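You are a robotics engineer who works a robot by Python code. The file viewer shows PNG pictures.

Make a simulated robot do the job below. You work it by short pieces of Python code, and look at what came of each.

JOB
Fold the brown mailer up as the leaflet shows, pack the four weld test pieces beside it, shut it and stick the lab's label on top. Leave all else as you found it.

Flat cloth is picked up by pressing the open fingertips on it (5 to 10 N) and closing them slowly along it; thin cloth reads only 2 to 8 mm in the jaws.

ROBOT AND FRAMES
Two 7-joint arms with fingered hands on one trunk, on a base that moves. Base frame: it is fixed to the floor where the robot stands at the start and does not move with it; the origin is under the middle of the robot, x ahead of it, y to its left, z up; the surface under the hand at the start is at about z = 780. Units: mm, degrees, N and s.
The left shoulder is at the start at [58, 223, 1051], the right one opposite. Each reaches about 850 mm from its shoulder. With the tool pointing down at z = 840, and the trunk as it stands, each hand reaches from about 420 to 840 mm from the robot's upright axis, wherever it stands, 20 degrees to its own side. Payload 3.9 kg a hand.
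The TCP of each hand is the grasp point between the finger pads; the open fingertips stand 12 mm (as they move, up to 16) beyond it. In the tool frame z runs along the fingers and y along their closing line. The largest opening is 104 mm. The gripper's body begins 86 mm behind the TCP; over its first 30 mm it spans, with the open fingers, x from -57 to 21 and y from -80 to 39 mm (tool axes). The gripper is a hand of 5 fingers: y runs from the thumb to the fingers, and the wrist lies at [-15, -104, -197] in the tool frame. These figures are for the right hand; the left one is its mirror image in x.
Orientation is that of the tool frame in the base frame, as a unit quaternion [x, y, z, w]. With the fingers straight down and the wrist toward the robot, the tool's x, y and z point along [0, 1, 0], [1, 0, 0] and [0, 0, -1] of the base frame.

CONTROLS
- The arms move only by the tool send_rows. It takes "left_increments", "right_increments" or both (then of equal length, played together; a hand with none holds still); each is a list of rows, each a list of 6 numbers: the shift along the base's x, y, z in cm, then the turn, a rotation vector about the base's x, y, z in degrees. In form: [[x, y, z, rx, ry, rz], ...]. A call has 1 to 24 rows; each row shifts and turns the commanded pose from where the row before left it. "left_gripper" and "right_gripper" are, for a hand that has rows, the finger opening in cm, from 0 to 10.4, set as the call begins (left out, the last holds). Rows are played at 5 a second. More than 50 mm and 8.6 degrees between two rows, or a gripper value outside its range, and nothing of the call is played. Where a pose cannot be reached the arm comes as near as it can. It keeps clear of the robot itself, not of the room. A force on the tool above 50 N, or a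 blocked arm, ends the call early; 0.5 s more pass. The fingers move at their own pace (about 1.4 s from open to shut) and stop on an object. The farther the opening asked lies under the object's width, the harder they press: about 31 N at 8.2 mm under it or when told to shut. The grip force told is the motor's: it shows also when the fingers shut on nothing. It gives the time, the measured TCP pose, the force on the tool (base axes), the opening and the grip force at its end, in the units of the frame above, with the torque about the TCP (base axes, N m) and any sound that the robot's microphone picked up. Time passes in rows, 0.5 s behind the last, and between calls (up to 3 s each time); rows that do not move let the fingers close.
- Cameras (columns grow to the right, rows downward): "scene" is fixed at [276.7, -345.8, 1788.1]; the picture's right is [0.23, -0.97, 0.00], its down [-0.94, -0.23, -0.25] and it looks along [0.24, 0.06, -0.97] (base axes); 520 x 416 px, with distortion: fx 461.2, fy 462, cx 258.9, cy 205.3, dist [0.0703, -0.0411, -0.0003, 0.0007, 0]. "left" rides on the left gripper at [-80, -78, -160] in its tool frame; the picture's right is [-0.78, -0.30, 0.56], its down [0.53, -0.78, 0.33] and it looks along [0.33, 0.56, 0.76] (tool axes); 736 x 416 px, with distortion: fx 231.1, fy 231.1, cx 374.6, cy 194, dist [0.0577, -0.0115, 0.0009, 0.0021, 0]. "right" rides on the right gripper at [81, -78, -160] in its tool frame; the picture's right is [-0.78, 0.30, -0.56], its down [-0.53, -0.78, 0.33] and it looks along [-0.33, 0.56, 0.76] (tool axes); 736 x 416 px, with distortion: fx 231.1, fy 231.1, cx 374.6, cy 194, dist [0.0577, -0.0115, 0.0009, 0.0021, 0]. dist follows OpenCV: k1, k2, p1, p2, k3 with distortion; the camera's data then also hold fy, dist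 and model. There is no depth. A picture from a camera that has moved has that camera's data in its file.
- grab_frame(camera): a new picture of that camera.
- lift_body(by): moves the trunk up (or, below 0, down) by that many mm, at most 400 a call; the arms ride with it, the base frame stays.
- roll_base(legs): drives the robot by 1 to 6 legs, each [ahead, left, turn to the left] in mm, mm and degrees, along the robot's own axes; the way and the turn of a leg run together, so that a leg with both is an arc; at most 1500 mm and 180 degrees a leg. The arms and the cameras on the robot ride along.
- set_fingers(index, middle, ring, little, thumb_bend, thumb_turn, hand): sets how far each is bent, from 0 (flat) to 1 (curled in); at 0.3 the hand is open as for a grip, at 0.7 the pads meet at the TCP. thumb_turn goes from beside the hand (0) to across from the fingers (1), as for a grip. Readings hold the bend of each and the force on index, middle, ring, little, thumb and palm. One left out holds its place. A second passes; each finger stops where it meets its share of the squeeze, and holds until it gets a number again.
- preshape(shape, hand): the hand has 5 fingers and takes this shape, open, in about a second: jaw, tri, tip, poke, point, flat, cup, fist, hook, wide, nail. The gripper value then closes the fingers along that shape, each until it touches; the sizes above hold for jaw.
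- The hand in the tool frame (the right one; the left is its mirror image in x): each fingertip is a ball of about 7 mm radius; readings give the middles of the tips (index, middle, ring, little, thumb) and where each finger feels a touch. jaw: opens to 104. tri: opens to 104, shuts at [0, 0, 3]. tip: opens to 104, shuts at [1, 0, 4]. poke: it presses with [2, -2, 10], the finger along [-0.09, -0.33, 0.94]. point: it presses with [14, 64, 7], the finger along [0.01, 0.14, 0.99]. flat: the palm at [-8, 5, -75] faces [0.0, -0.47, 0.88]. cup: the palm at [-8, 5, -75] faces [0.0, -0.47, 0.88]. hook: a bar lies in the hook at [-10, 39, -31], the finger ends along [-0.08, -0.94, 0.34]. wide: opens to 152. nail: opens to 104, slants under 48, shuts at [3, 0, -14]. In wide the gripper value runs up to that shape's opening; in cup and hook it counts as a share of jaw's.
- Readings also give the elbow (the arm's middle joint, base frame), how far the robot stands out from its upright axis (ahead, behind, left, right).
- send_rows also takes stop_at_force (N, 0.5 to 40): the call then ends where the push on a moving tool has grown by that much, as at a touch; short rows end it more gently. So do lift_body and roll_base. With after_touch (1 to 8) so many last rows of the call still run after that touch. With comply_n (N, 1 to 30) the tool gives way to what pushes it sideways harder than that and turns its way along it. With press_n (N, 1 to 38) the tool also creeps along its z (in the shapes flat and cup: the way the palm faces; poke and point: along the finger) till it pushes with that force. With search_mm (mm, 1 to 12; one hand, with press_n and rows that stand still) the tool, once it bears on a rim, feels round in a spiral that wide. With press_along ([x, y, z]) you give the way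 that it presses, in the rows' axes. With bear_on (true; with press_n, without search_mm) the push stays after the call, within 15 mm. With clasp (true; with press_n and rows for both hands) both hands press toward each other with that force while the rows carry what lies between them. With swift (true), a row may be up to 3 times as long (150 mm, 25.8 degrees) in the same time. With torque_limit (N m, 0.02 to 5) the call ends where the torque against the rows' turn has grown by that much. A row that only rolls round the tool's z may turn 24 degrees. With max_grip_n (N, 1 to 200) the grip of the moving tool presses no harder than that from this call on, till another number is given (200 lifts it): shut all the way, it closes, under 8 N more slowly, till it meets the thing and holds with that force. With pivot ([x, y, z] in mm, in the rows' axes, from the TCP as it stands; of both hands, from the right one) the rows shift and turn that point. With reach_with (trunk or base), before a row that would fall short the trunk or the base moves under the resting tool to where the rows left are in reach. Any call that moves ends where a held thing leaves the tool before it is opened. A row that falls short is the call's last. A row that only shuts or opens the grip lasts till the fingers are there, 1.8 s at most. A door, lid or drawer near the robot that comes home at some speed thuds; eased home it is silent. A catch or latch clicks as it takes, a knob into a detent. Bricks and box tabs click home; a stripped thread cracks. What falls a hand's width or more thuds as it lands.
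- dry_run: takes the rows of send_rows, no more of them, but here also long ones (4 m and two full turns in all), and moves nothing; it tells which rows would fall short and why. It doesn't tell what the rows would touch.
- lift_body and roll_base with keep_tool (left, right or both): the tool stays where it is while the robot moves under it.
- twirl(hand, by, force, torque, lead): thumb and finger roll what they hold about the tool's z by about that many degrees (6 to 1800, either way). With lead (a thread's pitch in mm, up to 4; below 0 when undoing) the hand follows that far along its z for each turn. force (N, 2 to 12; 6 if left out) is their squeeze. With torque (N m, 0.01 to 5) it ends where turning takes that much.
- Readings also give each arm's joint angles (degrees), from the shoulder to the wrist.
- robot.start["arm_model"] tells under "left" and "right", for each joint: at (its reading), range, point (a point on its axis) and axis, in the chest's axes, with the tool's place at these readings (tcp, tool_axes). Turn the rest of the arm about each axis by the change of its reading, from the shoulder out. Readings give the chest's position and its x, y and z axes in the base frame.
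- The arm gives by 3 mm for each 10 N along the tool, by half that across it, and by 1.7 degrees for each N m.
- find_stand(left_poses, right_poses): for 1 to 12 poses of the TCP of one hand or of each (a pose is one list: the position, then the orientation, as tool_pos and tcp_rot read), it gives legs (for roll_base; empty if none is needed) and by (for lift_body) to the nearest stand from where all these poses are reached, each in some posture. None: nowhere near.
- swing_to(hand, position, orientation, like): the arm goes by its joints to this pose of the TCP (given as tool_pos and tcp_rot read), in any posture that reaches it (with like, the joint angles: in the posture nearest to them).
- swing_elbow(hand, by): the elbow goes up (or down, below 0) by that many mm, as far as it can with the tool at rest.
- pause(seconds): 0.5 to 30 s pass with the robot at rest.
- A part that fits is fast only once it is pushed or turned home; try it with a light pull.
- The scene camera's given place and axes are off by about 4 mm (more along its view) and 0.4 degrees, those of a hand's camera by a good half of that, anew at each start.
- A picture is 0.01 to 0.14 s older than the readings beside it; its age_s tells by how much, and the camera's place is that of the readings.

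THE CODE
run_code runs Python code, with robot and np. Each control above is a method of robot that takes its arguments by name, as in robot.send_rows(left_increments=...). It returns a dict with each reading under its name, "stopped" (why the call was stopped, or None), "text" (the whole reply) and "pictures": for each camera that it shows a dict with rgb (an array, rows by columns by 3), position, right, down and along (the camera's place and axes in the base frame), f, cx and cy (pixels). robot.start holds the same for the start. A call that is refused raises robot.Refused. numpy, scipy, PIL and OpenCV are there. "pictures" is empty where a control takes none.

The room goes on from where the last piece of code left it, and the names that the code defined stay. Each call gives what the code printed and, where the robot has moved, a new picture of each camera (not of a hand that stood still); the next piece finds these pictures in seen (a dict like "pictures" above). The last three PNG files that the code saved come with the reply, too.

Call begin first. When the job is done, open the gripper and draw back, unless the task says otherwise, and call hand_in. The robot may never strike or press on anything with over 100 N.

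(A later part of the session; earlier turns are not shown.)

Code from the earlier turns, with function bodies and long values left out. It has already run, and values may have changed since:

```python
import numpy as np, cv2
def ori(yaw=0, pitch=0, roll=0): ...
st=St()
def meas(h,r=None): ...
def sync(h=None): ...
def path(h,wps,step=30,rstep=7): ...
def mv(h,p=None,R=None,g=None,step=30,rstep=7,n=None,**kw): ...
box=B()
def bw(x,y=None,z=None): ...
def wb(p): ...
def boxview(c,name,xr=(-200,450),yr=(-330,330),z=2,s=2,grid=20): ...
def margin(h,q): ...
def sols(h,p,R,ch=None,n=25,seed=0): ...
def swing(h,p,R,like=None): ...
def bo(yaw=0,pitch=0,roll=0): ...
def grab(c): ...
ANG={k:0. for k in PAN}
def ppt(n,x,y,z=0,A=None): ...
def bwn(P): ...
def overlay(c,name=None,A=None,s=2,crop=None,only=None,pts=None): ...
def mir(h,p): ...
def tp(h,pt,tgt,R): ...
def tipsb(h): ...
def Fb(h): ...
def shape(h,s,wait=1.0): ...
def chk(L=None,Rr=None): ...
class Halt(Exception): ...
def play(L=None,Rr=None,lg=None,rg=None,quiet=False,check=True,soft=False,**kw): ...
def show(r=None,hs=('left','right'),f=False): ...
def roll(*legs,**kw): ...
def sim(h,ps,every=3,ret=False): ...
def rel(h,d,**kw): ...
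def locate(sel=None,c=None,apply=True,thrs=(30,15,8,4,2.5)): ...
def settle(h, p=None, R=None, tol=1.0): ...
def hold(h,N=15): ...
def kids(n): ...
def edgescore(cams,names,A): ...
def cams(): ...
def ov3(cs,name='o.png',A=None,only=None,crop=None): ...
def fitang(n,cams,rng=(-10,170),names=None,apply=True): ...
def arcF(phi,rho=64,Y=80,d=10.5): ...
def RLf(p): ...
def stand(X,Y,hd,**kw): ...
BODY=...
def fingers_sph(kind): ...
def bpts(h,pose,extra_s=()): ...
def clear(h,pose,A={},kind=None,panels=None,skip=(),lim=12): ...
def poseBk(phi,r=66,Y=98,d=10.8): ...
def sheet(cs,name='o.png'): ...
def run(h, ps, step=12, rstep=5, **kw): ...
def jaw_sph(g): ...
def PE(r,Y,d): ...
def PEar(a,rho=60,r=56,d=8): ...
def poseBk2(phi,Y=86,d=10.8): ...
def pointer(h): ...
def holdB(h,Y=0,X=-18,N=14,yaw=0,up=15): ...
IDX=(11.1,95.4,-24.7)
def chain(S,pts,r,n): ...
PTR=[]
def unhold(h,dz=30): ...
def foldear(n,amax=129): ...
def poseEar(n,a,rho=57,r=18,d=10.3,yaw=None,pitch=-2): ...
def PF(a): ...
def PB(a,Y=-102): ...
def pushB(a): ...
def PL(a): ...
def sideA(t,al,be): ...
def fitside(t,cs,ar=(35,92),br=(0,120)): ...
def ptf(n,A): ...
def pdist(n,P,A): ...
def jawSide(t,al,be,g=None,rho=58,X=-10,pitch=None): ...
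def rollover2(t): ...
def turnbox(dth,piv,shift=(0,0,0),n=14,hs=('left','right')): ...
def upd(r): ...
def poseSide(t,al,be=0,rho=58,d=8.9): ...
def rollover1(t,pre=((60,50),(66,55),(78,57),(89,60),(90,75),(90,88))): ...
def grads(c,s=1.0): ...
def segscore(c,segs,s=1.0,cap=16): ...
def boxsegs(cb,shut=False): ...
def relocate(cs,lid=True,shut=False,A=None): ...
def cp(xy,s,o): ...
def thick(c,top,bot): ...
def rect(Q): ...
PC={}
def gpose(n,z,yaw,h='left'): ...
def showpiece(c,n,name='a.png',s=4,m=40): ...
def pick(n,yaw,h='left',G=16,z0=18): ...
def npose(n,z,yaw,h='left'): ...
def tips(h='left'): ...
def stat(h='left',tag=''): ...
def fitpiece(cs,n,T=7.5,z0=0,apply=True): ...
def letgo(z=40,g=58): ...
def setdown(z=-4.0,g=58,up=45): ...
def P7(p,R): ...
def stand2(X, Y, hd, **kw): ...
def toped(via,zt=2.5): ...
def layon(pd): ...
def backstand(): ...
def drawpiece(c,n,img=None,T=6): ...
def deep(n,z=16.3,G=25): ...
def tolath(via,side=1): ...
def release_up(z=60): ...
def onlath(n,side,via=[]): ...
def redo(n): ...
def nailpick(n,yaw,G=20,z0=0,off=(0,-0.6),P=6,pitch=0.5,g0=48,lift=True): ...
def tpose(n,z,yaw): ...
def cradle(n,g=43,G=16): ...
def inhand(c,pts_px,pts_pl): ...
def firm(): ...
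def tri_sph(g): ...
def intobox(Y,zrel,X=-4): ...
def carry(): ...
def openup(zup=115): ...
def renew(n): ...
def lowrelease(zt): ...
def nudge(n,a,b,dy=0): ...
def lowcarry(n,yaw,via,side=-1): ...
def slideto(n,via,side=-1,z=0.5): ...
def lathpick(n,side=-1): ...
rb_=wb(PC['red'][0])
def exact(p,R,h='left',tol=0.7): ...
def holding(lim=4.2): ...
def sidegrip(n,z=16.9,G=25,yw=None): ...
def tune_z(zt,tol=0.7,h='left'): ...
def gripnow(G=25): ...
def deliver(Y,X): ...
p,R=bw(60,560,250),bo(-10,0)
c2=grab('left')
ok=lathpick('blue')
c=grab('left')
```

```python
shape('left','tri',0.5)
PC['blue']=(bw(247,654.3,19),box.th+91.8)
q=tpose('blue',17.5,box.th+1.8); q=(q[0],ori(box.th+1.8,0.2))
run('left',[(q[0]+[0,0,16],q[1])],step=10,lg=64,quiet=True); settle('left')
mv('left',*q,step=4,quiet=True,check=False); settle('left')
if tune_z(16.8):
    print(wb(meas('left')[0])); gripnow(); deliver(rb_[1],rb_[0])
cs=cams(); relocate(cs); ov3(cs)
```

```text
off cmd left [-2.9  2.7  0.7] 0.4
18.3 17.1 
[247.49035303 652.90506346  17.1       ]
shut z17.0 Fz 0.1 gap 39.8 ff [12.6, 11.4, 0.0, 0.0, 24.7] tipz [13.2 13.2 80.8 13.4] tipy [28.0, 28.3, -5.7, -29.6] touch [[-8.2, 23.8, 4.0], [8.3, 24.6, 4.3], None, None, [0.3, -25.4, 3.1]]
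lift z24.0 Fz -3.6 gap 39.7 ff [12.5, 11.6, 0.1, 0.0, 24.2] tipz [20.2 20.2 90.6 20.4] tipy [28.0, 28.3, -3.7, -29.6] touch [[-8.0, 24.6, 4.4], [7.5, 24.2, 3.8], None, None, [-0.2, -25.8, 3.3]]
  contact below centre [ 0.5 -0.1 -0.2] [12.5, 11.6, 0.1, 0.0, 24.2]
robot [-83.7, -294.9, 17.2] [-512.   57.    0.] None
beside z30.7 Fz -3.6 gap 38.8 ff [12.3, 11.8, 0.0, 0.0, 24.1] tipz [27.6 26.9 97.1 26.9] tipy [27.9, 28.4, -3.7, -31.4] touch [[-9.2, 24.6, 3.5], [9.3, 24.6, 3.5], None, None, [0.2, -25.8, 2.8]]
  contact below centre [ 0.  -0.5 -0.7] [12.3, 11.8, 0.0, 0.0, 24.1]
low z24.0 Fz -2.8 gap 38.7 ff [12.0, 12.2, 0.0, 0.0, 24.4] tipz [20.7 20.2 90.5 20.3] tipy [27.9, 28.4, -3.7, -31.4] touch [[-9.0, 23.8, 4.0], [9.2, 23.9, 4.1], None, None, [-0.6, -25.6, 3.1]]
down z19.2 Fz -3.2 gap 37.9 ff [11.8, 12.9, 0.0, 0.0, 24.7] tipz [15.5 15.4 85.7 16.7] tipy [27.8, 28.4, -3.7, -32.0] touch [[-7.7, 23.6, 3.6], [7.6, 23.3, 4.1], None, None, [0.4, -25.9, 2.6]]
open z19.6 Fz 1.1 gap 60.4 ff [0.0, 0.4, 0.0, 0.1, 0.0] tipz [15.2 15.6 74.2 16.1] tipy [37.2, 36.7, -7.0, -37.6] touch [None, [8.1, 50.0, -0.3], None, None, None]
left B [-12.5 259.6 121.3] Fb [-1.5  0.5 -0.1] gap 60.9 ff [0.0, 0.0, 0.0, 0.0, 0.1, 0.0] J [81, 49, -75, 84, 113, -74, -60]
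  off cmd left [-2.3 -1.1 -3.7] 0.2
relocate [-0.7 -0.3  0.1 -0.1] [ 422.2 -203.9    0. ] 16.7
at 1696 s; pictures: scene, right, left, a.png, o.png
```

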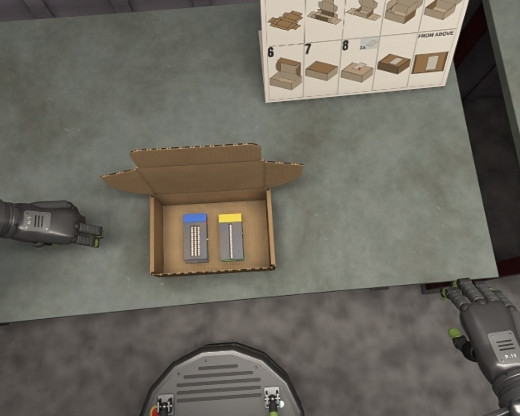

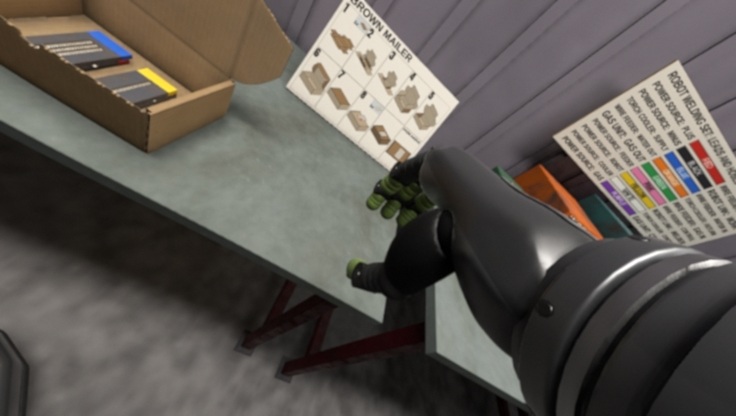

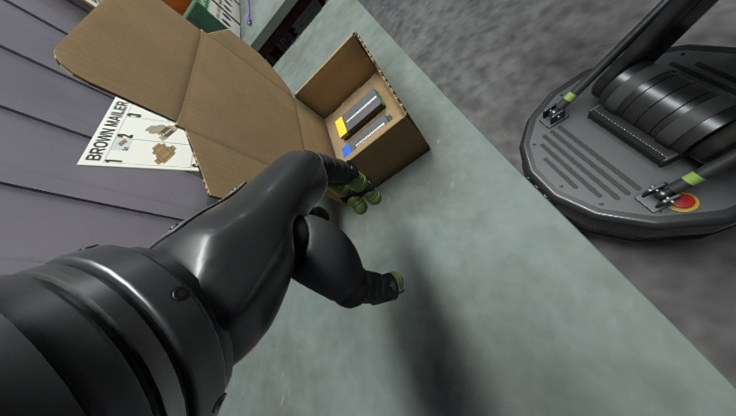

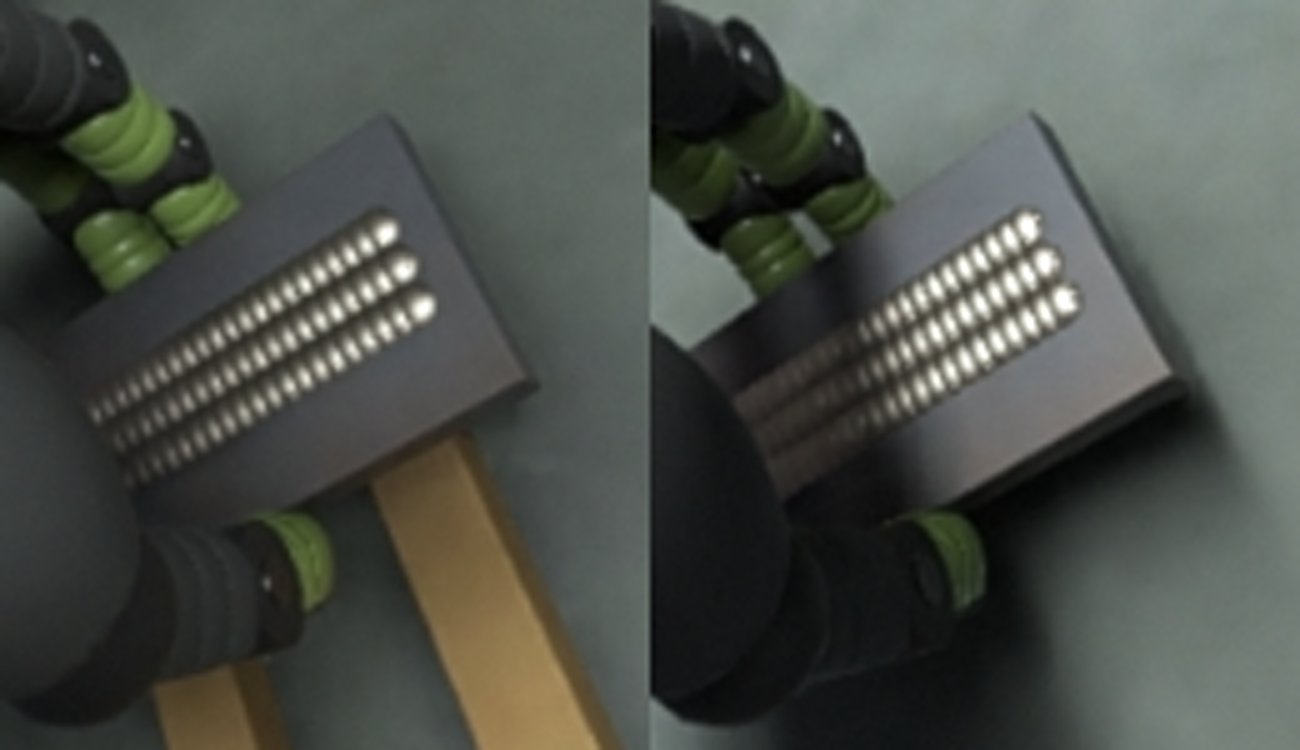

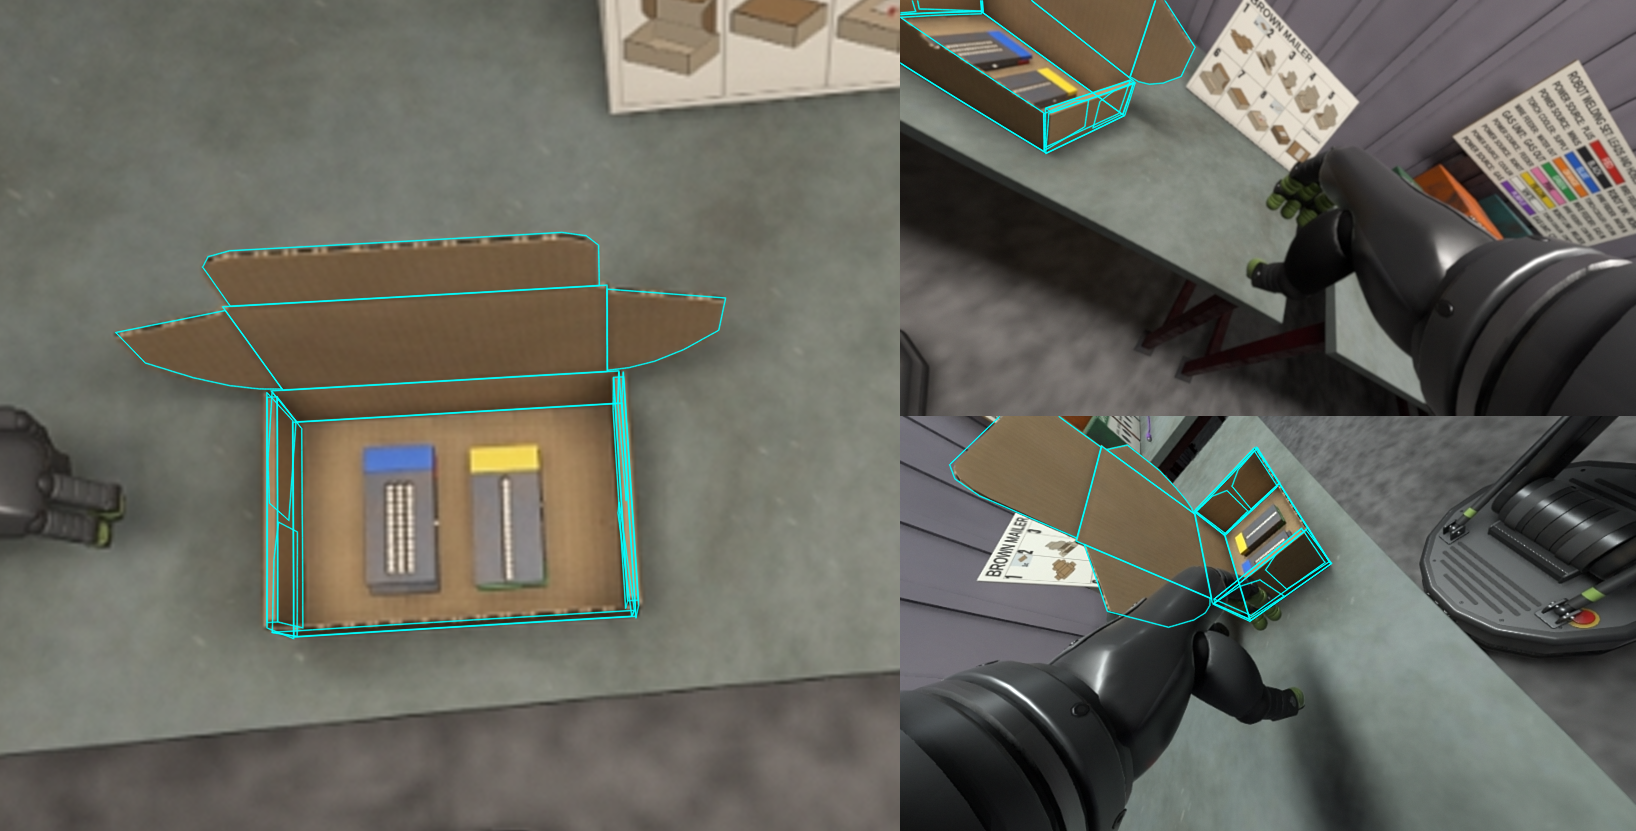

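```python
print([(tuple(np.round(s[0])),s[1],s[2]) for s in PTR]); print([(s[0],s[1],s[2]) for s in BODY])
run('left',[(bw(-20,340,220),bo(-70,0))],step=25,quiet=True)
r=upd(robot.lift_body(by=90)); sync(); print(r['stopped'],r['chest position'])
stand(-570,0,0)
pointer('left'); pointer('right'); show()
print(np.round(ppt('lid',315,0),1),np.round(ppt('tuck',391,0),1),np.round(ppt('lid',160.5,0),1),ANG['lid'],ANG['Bk'])
```

```text
[((np.float64(8.0), np.float64(39.0), np.float64(-69.0)), 7.6, 'idx'), ((np.float64(9.0), np.float64(51.0), np.float64(-60.0)), 7.6, 'idx'), ((np.float64(10.0), np.float64(62.0), np.float64(-51.0)), 7.6, 'idx'), ((np.float64(10.0), np.float64(73.0), np.float64(-42.0)), 7.6, 'idx'), ((np.float64(11.0), np.float64(84.0), np.float64(-33.0)), 7.6, 'idx'), ((np.float64(11.0), np.float64(95.0), np.float64(-25.0)), 7.6, 'idx'), ((np.float64(-11.0), np.float64(27.0), np.float64(-62.0)), 8.5, 'curl'), ((np.float64(-11.0), np.float64(26.0), np.float64(-46.0)), 8.5, 'curl'), ((np.float64(-11.0), np.float64(25.0), np.float64(-30.0)), 8.5, 'curl'), ((np.float64(-11.0), np.float64(17.0), np.float64(-31.0)), 8.5, 'curl'), ((np.float64(-11.0), np.float64(8.0), np.float64(-31.0)), 8.5, 'curl'), ((np.float64(-11.0), np.float64(0.0), np.float64(-32.0)), 8.5, 'curl'), ((np.float64(-26.0), np.float64(21.0), np.float64(-62.0)), 8.5, 'curl'), ((np.float64(-26.0), np.float64(20.0), np.float64(-46.0)), 8.5, 'curl'), ((np.float64(-26.0), np.float64(19.0), np.float64(-30.0)), 8.5, 'curl'), ((np.float64(-26.0), np.float64(11.0), np.float64(-31.0)), 8.5, 'curl'), ((np.float64(-26.0), np.float64(2.0), np.float64(-31.0)), 8.5, 'curl'), ((np.float64(-26.0), np.float64(-6.0), np.float64(-32.0)), 8.5, 'curl'), ((np.float64(-40.0), np.float64(13.0), np.float64(-62.0)), 8.5, 'curl'),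 ((np.float64(-40.0), np.float64(12.0), np.float64(-46.0)), 8.5, 'curl'), ((np.float64(-40.0), np.float64(11.0), np.float64(-30.0)), 8.5, 'curl'), ((np.float64(-40.0), np.float64(3.0), np.float64(-31.0)), 8.5, 'curl'), ((np.float64(-40.0), np.float64(-6.0), np.float64(-31.0)), 8.5, 'curl'), ((np.float64(-40.0), np.float64(-14.0), np.float64(-32.0)), 8.5, 'curl'), ((np.float64(13.0), np.float64(-19.0), np.float64(-76.0)), 13, 'thm'), ((np.float64(15.0), np.float64(-15.0), np.float64(-62.0)), 13, 'thm'), ((np.float64(18.0), np.float64(-12.0), np.float64(-48.0)), 13, 'thm'), ((np.float64(18.0), np.float64(-3.0), np.float64(-40.0)), 8.8, 'th'), ((np.float64(17.0), np.float64(5.0), np.float64(-31.0)), 8.8, 'th'), ((np.float64(17.0), np.float64(14.0), np.float64(-23.0)), 8.8, 'th'), ((np.float64(17.0), np.float64(21.0), np.float64(-24.0)), 8.8, 'th'), ((np.float64(17.0), np.float64(29.0), np.float64(-25.0)), 8.8, 'th'), ((np.float64(17.0), np.float64(36.0), np.float64(-26.0)), 8.8, 'th')]
[((-15, -104, -197), 50, 'wrist'), ((-15, -71, -153), 37, 'flange'), ((-15, -55, -130), 31, 'neck'), ((3, -30, -108), 20, 'palm'), ((-35, -30, -108), 20, 'palm'), ((6, 0, -92), 16, 'palm'), ((-42, -5, -94), 16, 'palm'), ((8, 28, -80), 13, 'kn'), ((-12, 30, -82), 13, 'kn'), ((-30, 24, -82), 13, 'kn'), ((-46, 14, -80), 12, 'kn'), ((86, -86, -172), 24, 'cam'), ((45, -80, -163), 9, 'camarm')]
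None [-109.3, -302.8, 1223.4]
robot [-126.2, -368.4, 17.1] [-573.   -0.    0.] None
left [[-12.3, 95.9, -25.5], [9.3, -6.8, -56.8], [24.9, -9.3, -62.0], [36.4, -10.4, -67.2], [-17.5, 31.5, -27.4]] [0.0, 1.0, 1.0, 1.0, 0.98, 0.87]
right [[11.0, 96.1, -24.8], [-10.3, -7.3, -57.1], [-25.1, -9.9, -62.3], [-36.7, -10.9, -66.9], [17.3, 31.6, -27.0]] [0.0, 1.0, 1.0, 1.0, 0.99, 0.87]
left B [-80.2 282.7 310.2] Fb [-0.2 -0.7 -0.3] gap 50.9 ff [0.0, 0.0, 0.0, 0.1, 0.0, 0.1] J [66, 52, -40, 86, 97, -91, -41]
right B [-246.1 -444.9  342.1] Fb [ 1.  -0.6  0.5] gap 50.5 ff [0.0, 0.1, 0.0, 0.0, 0.0, 0.0] J [57, 125, -59, 130, 100, -28, 8]
[ 89.9   0.  236.8] [ 94.    0.  312.7] [81.4  0.  82.6] -1.6332201531282975 88.5
at 1710 s; pictures: scene, right, left
```

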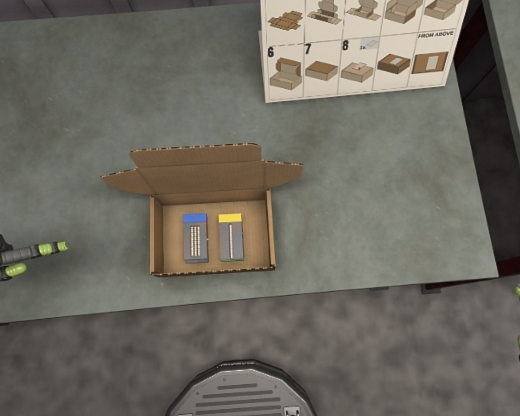

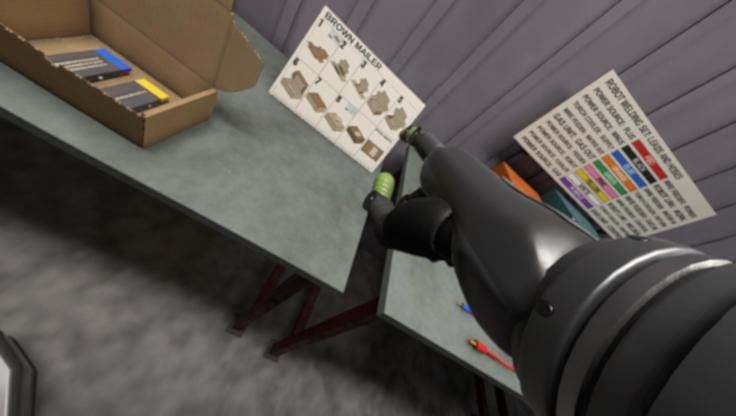

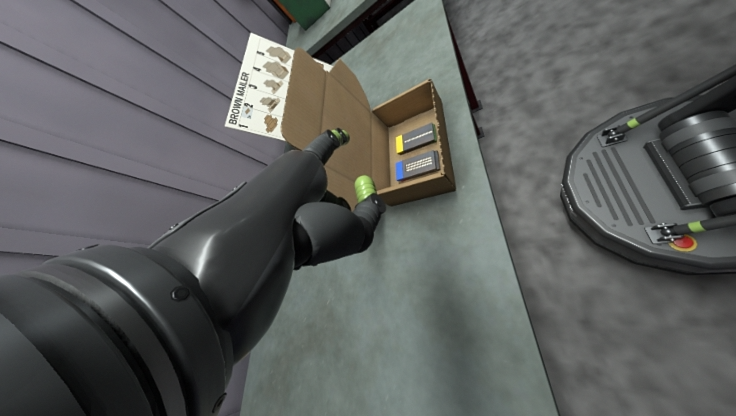

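```python
LP=['F','Bk','lid','tuck','wL','wR','rL','rR','oL','oR']
def sgn(h): return 1 if h=='left' else -1
def pSup(h,off=0,A={}): return tp(h,IDX,ppt('lid',283,sgn(h)*30,8.9+off,A),bo(-sgn(h)*12,42))
def pWing(h,a,off=0,A={}):
    s=sgn(h); n='wL' if s>0 else 'wR'
    return tp(h,IDX,ppt(n,255,s*168,-8.9-off,{**A,n:a}),bo(-s*(88-12*np.clip(a,0,110)/110),-3))
def pTuck(h,a,off=0,A={}):
    s=sgn(h); return tp(h,IDX,ppt('tuck',315+58,s*72,-8.9-off,{**A,'tuck':a}),bo(-s*(88-15*np.clip(a,0,110)/110),-8))
def clr(h,pose,A,lim=10): return {k:v for k,v in clear(h,pose,{**ANG,**A},PTR,LP,lim=lim).items()}
for a in (0,20,50,80,105): print('wing',a,clr('left',pWing('left',a),{'wL':a}))
for a in (0,20,50,80,100): print('tuck',a,clr('left',pTuck('left',a),{'wL':66,'tuck':a}),clr('right',pSup('right'),{'wL':66,'tuck':a}))
def hands_gap(PL,PR):
    a,ra,_=bpts('left',PL,PTR); b,rb,_=bpts('right',PR,PTR)
    return round((np.linalg.norm(a[:,None]-b[None],axis=2)-ra[:,None]-rb[None]).min())
print([hands_gap(pTuck('left',a),pSup('right')) for a in (0,50,100)],[hands_gap(pWing('left',a),pSup('right')) for a in (0,105)])
WL0=[(bw(30,380,230),bo(-85,-3)),tp('left',IDX,(120,230,180),bo(-88,-3)),pWing('left',0,12)]
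print(chk(path('left',WL0+[pWing('left',a) for a in range(0,106,15)],30,7),None))
print(chk(path('left',WL0+[pTuck('left',0,15)]+[pTuck('left',a) for a in range(0,106,15)],30,7),None))
print(chk(None,path('right',[tp('right',IDX,(-100,-100,230),bo(12,35)),pSup('right',30),pSup('right')],30,7)))
sim('right',path('right',[tp('right',IDX,(-100,-100,230),bo(12,35)),pSup('right',30),pSup('right')],30,7),every=6);
```

```text
wing 0 {'idx-wL': 0}
wing 20 {'idx-wL': 0}
wing 50 {'idx-wL': 0}
wing 80 {'idx-wL': 0}
wing 105 {'idx-wL': 0}
tuck 0 {'idx-tuck': 0} {'idx-lid': 0}
tuck 20 {'idx-tuck': 0} {'idx-lid': 0}
tuck 50 {'idx-tuck': 0} {'idx-lid': 0}
tuck 80 {'idx-tuck': 0} {'idx-lid': 0}
tuck 100 {'idx-tuck': 0} {'idx-lid': 0}
[122, 116, 101] [186, 124]
DRY: left hand would fall short: row 6, 7, 8, 9, 10, 11 (row 6: the arm is stretched; short by 17.0 mm and 1.0 degrees; another posture of the arm reaches the last pose; with reach_with the robot looks for a place from which the rows are in reach)
left fingertips at the last pose, as now bent (base frame): [[420.0, -94.0, 959.0], [387.0, 4.0, 997.0], [399.0, 14.0, 1002.0], [410.0, 20.0, 1007.0], [382.0, -41.0, 965.0]]
False
DRY: left hand would fall short: row 5, 6, 7, 8, 9, 10, 11, 12, 13, 14, 15, 16, 17, 18, 19, 20 (row 5: the arm is stretched; short by 17.0 mm and 1.0 degrees; another posture of the arm reaches the last pose; with reach_with the robot looks for a place from which the rows are in reach)
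left fingertips at the last pose, as now bent (base frame): [[431.0, -127.0, 1013.0], [395.0, -33.0, 1059.0], [407.0, -23.0, 1064.0], [418.0, -17.0, 1069.0], [391.0, -76.0, 1024.0]]
False
DRY: right hand would fall short: row 5, 6, 7, 8, 9, 10, 11, 12, 13 (row 5: joint 4 at its end (1 is at the shoulder); short by 26.0 mm and 1.0 degrees; another posture of the arm reaches the last pose; with reach_with the robot looks for a place from which the rows are in reach)
right fingertips at the last pose, as now bent (base frame): [[506.0, -209.0, 987.0], [430.0, -275.0, 942.0], [432.0, -291.0, 944.0], [435.0, -303.0, 947.0], [460.0, -228.0, 945.0]]
False
  r 0 [ 53 124 -59 134  87 -22  21] err 0.0 0.0 elb [-683. -503.  559.] wr [-393. -451.  485.]
  r 3 [ 56 111 -67 142  40 -28  61] err 3.5 1.0 elb [-634. -534.  511.] wr [-380. -389.  430.]
  r 4 [ 42 108 -59 142  25 -28  76] err 9.1 2.5 elb [-603. -539.  516.] wr [-370. -375.  411.]
  r 5 [ 21 105 -43 142   9 -30  91] err 13.4 3.4 elb [-566. -541.  520.] wr [-362. -357.  391.]
  r 6 [ -4 101 -22 142   0 -36  98] err 16.2 3.7 elb [-532. -544.  503.] wr [-356. -336.  370.]
  r 7 [-14  68  -2 142  19 -47  54] err 16.9 3.3 elb [-566. -525.  322.] wr [-353. -311.  348.]
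  r 8 [ -9  50  -6 142  15 -54  40] err 14.6 2.3 elb [-571. -473.  236.] wr [-353. -283.  327.]
  r 9 [ -8  37 -10 142   8 -57  31] err 7.8 0.9 elb [-577. -418.  184.] wr [-357. -252.  310.]
  r 12 [ -8  23 -23 134 -12 -50  29] err 0.0 0.0 elb [-581. -341.  141.] wr [-351. -180.  257.]
  r 18 [ 14   6 -26  98 -20 -32  31] err 0.0 0.0 elb [-464. -248.  132.] wr [-203. -110.  201.]
  r 19 [ 19   6 -26  91 -18 -30  31] err 0.0 0.0 elb [-439. -244.  141.] wr [-173. -110.  200.]
at 1710 s; pictures: scene
```

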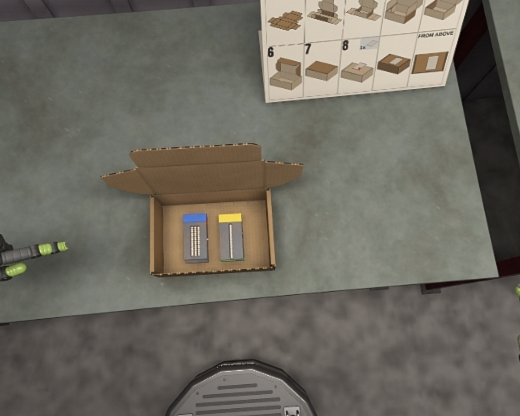

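```python
W=[(bw(-100,-400,300),bo(10,20)),tp('right',IDX,(20,-150,250),bo(12,35)),pSup('right',40)]
ps=path('right',W,30,7); print([clr('right',q,{},25) for q in ps[::3]])
run('right',W,step=30)
stand(-465,0,0,keep_tool='both'); show()
print(chk(path('left',WL0+[pWing('left',a) for a in range(0,106,15)],30,7),None))
print(chk(path('left',WL0+[tp('left',IDX,(125,200,300),bo(-88,-8)),pTuck('left',0,15)]+[pTuck('left',a) for a in range(0,106,15)],30,7),None))
print(chk(None,path('right',[pSup('right')],30,7)))
```

```text
[{}, {}, {}, {}, {}, {}, {}]
right B [-11.2 -54.7 127.6] Fb [ 0.2 -0.9  0.3] gap 50.5 ff [0.1, 0.0, 0.0, 0.0, 0.0, 0.1] J [30, 27, -56, 101, -29, -47, 70]
robot [-21.6, -334.5, 17.1] [-463.    2.    0.] None
left B [-79.7 284.3 308.8] Fb [-0.  -0.4 -0.2] gap 50.9 ff [0.1, 0.0, 0.0, 0.0, 0.0, 0.0] J [53, 69, -32, 111, 106, -84, -32]
right B [-12.2 -54.  128. ] Fb [ 0.4 -0.   0.3] gap 50.5 ff [0.0, 0.0, 0.1, 0.0, 0.0, 0.1] J [17, 31, -57, 120, -39, -56, 70]
True
True
True
at 1718 s; pictures: scene, right
```

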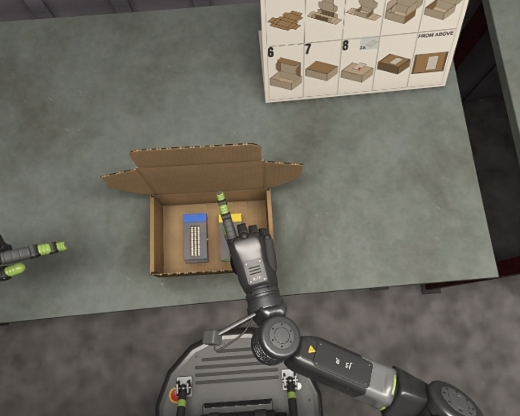

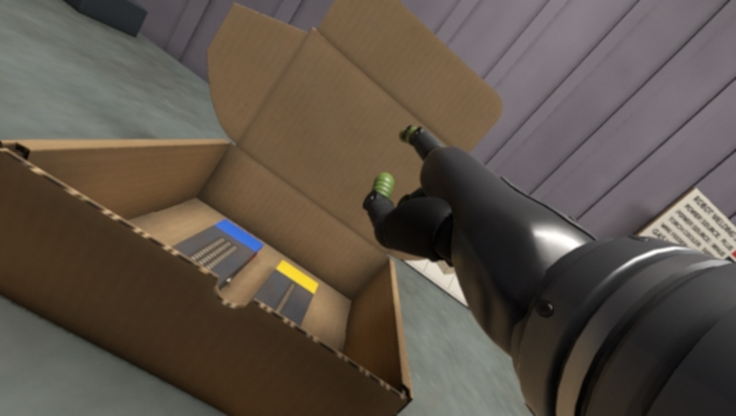

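```python
run('right',[pSup('right',1.5)],step=8); settle('right')
run('left',WL0,step=25); settle('left')
r=play(L=path('left',[pWing('left',a) for a in range(0,61,5)],7,5)); show()
cs=cams(); ANG['wL']=60; ov3(cs)
```

```text
right B [ 27.  -53.  123.2] Fb [ 0.8 -0.4  0.5] gap 50.5 ff [0.0, 0.0, 0.0, 0.0, 0.0, 0.0] J [21, 29, -56, 113, -35, -51, 70]
left B [114.9 263.6 156.4] Fb [-0.2 -0.8  0.1] gap 50.9 ff [0.0, 0.0, 0.0, 0.1, 0.0, 0.0] J [68, 29, -47, 45, 87, -90, -80]
left B [ 38.1 245.4 161.4] Fb [ 0.6  0.7 -1. ] gap 55.3 ff [1.9, 0.1, 0.0, 0.0, 0.0, 0.1] J [54, 42, -43, 80, 88, -85, -57]
   touchB [[31.7, 133.3, 188.0], None, None, None, None]
left B [ 38.1 245.4 161.4] Fb [ 0.6  0.7 -1. ] gap 55.3 ff [1.9, 0.1, 0.0, 0.0, 0.0, 0.1] J [54, 42, -43, 80, 88, -85, -57]
   touchB [[31.7, 133.3, 188.0], None, None, None, None]
right B [ 26.8 -51.5 124.7] Fb [ 0.1 -0.3  0.8] gap 53.8 ff [0.3, 0.1, 0.1, 0.0, 0.0, 0.0] J [21, 29, -56, 113, -36, -52, 70]
   touchB [[84.3, -27.0, 211.8], None, None, None, None]
at 1731 s; pictures: scene, right, left, o.png
```

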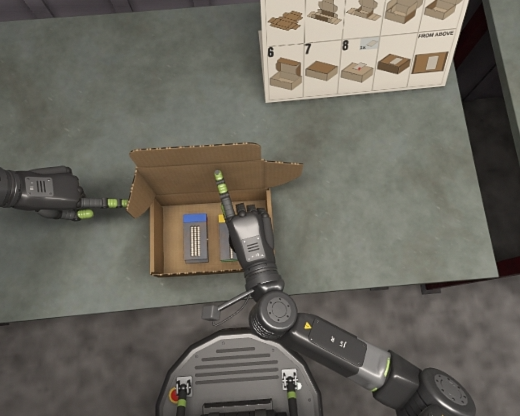

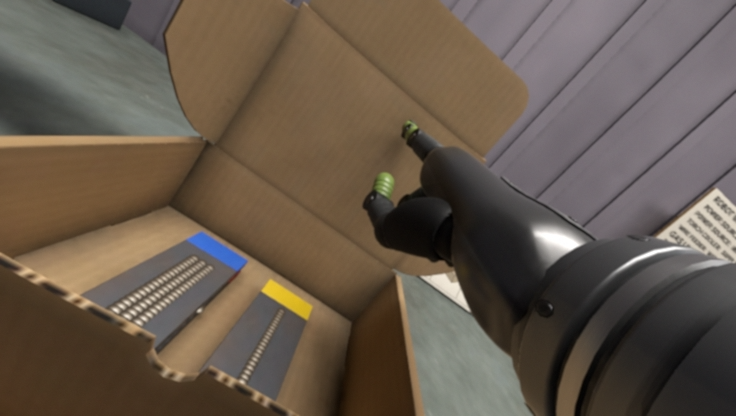

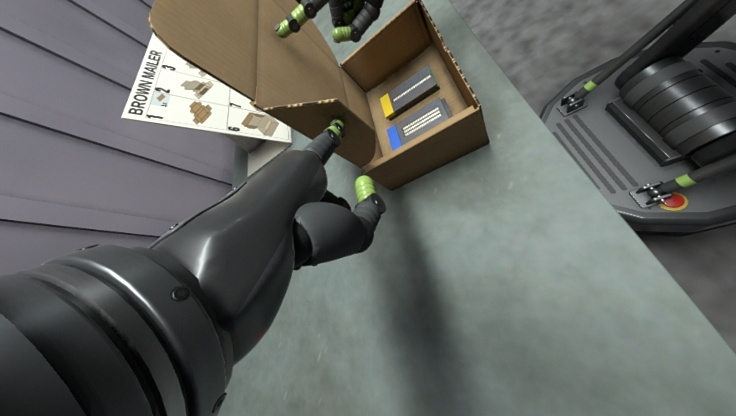

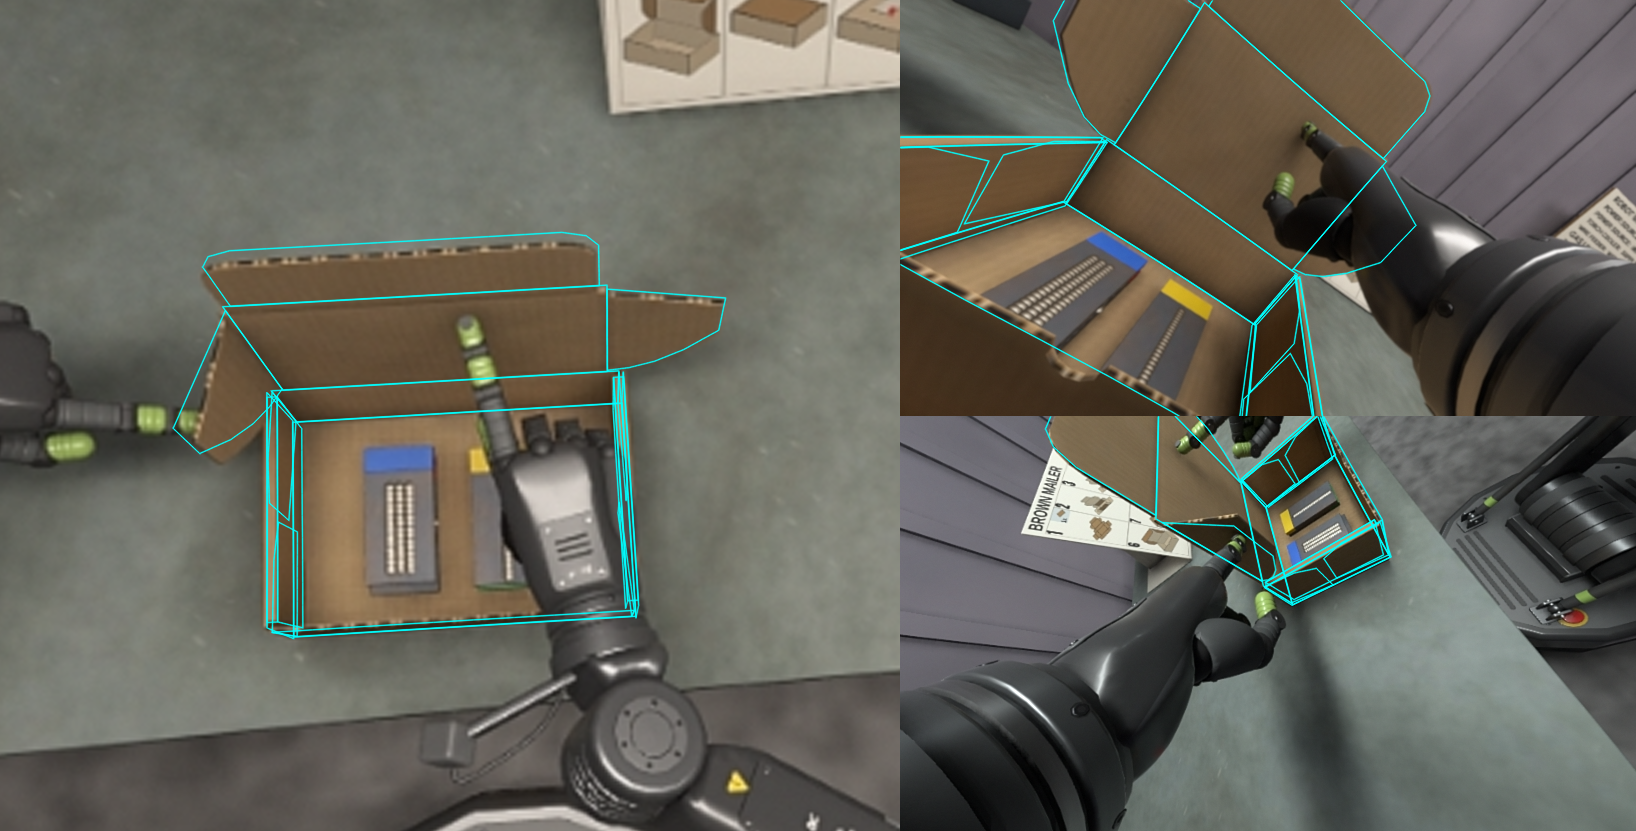

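```python
print(st.r['left_fingertips'][0],st.r['left_bend'],np.round(tipsb('left')[0],1),np.round(ppt('wL',255,168,-8.9),1), st.r['left_touch'][0])
print(st.r['right_fingertips'][0],np.round(tipsb('right')[0],1))
fitang('lid',cs,(-8,10),names=['tuck','wR']); fitang('wL',cs,(40,100))
```

```text
[-18.5, 101.5, -29.9] [0.0, 1.0, 1.0, 1.0, 0.98, 0.87] [ 36.1 140.9 186.3] [ 42.6 147.7 179.3] [-24.1, 108.2, -32.0]
[14.3, 99.1, -28.0] [ 77.6 -26.2 211.8]
fit lid [(-1, 3355), (10, 1629)]
fit wL [(69, 1732), (94, 1132), (98, 1124)]
at 1731 s; pictures: none, as the robot has not moved
```

```python
TIP={}
def livetip(h):
    t=np.array(st.r[h+'_fingertips'][0],float); TIP[h]=t*[-1 if h=='left' else 1,1,1]; return TIP[h]
livetip('left'); livetip('right')
def pSup(h,off=0,A={}): return tp(h,TIP[h],ppt('lid',285,sgn(h)*30,8.9+off,A),bo(-sgn(h)*12,42))
def pWing(h,a,off=0,A={},x=258,w=54):
    s=sgn(h); n='wL' if s>0 else 'wR'
    return tp(h,TIP[h],ppt(n,x,s*(112+w),-9.5-off,{**A,n:a}),bo(-s*(88-12*np.clip(a,0,110)/110),-3))
def pTuck(h,a,off=0,A={}):
    s=sgn(h); return tp(h,TIP[h],ppt('tuck',315+56,s*72,-8.9-off,{**A,'tuck':a}),bo(-s*(88-15*np.clip(a,0,110)/110),-8))
r=play(L=path('left',[pWing('left',a) for a in range(70,104,4)],7,5)); print(livetip('left'))
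cs=cams(); fitang('lid',cs,(-15,10),names=['tuck','wR']); fitang('wL',cs,(80,125))
r=play(L=path('left',[pWing('left',a) for a in (90,80,70,60,50)]+[pWing('left',50,25)],10,5)); print(livetip('left'))
cs=cams(); fitang('lid',cs,(-15,10),names=['tuck','wR']); fitang('wL',cs,(40,100)); ov3(cs)
```

```text
left B [ 23.9 214.5 158.8] Fb [-0.1  0.9 -0.1] gap 50.4 ff [1.5, 0.0, 0.0, 0.1, 0.0, 0.0] J [52, 43, -44, 87, 86, -80, -47]
   touchB [[39.4, 111.0, 177.3], None, None, None, None]
[  4.3  94.5 -22.1]
fit lid [(-5, 3357), (5, 1470)]
fit wL [(91, 1978), (116, 1192), (108, 1105)]
left B [ 65.6 270.1 163.2] Fb [-1.1  0.4  0.7] gap 50.4 ff [0.0, 0.0, 0.0, 0.0, 0.0, 0.1] J [58, 40, -44, 69, 89, -87, -65]
[ 11.5  95.8 -25.4]
fit lid [(-3, 3164), (-15, 1683), (10, 1567)]
fit wL [(64, 2082), (85, 1238), (92, 1223)]
at 1737 s; pictures: scene, right, left, o.png
```

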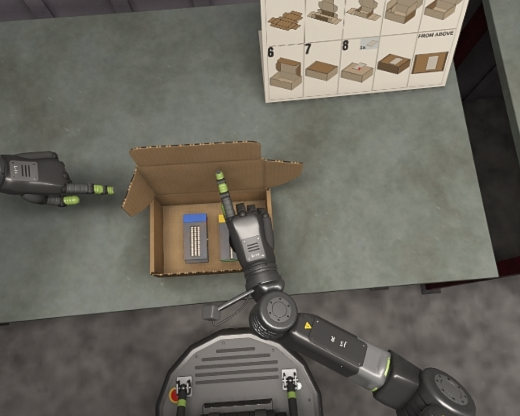

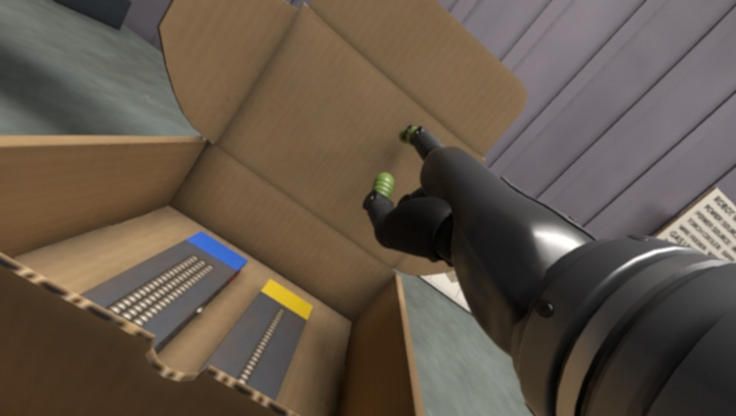

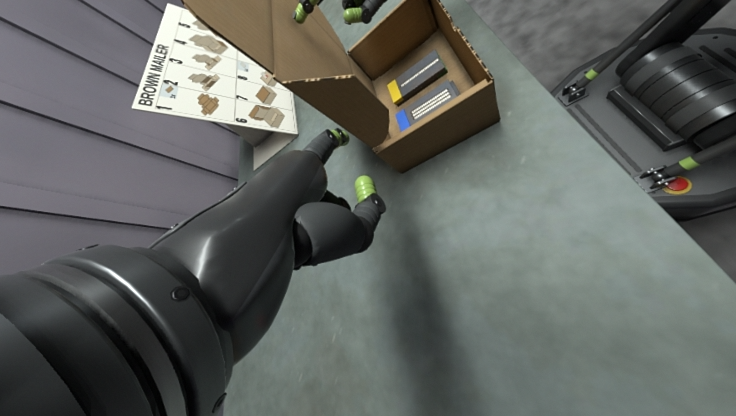

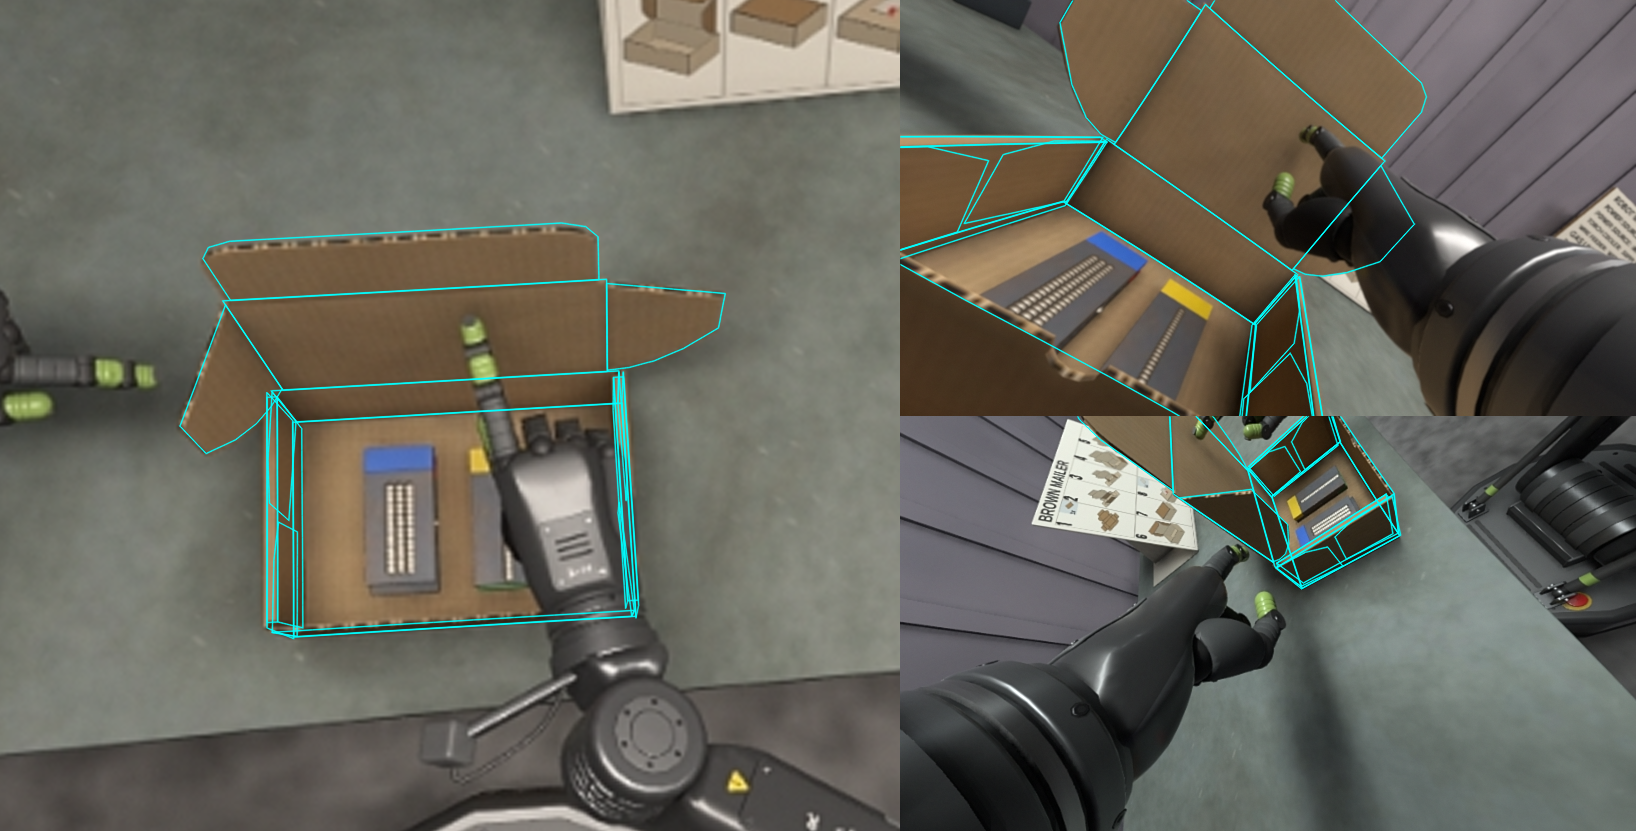

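```python
TIP['left']=np.array(IDX,float); TIP['right']=np.array(IDX,float)
ANG['lid']=-1.5
run('right',[pSup('right',0)],step=4); 
W=[tp('left',IDX,(110,215,230),bo(-86,-5)),tp('left',IDX,(122,190,295),bo(-88,-8)),pTuck('left',0,14)]
print([clr('left',q,{},15) for q in path('left',W,20,7)])
run('left',W,step=20); settle('left')
r=play(L=path('left',[pTuck('left',a) for a in range(0,61,5)],7,5),quiet=True); show(); print(st.r['left_fingertips'][0],st.r['right_fingertips'][0])
cs=cams(); fitang('lid',cs,(-10,15),names=['wL','wR']); fitang('tuck',cs,(20,90)); ov3(cs)
```

```text
right B [ 28.6 -52.  126.1] Fb [-0.5  0.5  0.9] gap 50.5 ff [0.1, 0.0, 0.0, 0.0, 0.1, 0.0] J [21, 29, -56, 113, -35, -52, 69]
[{}, {}, {}, {}, {}, {}, {}, {}, {}, {}, {}, {}, {}, {'idx-tuck': 15}, {'idx-tuck': 13}]
left B [124.7 169.1 278. ] Fb [ 0.2  0.5 -0.1] gap 50.4 ff [0.1, 0.0, 0.1, 0.0, 0.0, 0.0] J [79, 20, -48, 50, 83, -98, -62]
  off cmd left [-2.3  1.   4.3] 0.7
left B [ 39.  171.9 267.9] Fb [1.3 1.2 2.5] gap 48.7 ff [2.8, 0.0, 0.1, 0.1, 0.1, 0.1] J [67, 35, -46, 85, 86, -94, -38]
   touchB [[47.2, 77.7, 273.7], None, None, None, None]
right B [ 27.3 -51.8 125.8] Fb [-2.3  0.1 -0.4] gap 52.5 ff [2.1, 0.0, 0.0, 0.1, 0.0, 0.1] J [21, 29, -56, 113, -36, -52, 70]
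   touchB [[84.4, -33.7, 215.8], None, None, None, None]
[-4.7, 93.2, -21.4] [8.4, 98.1, -25.9]
fit lid [(9, 2662), (-4, 2071)]
fit tuck [(20, 1824), (34, 1740), (66, 1734)]
at 1747 s; pictures: scene, right, left, o.png
```

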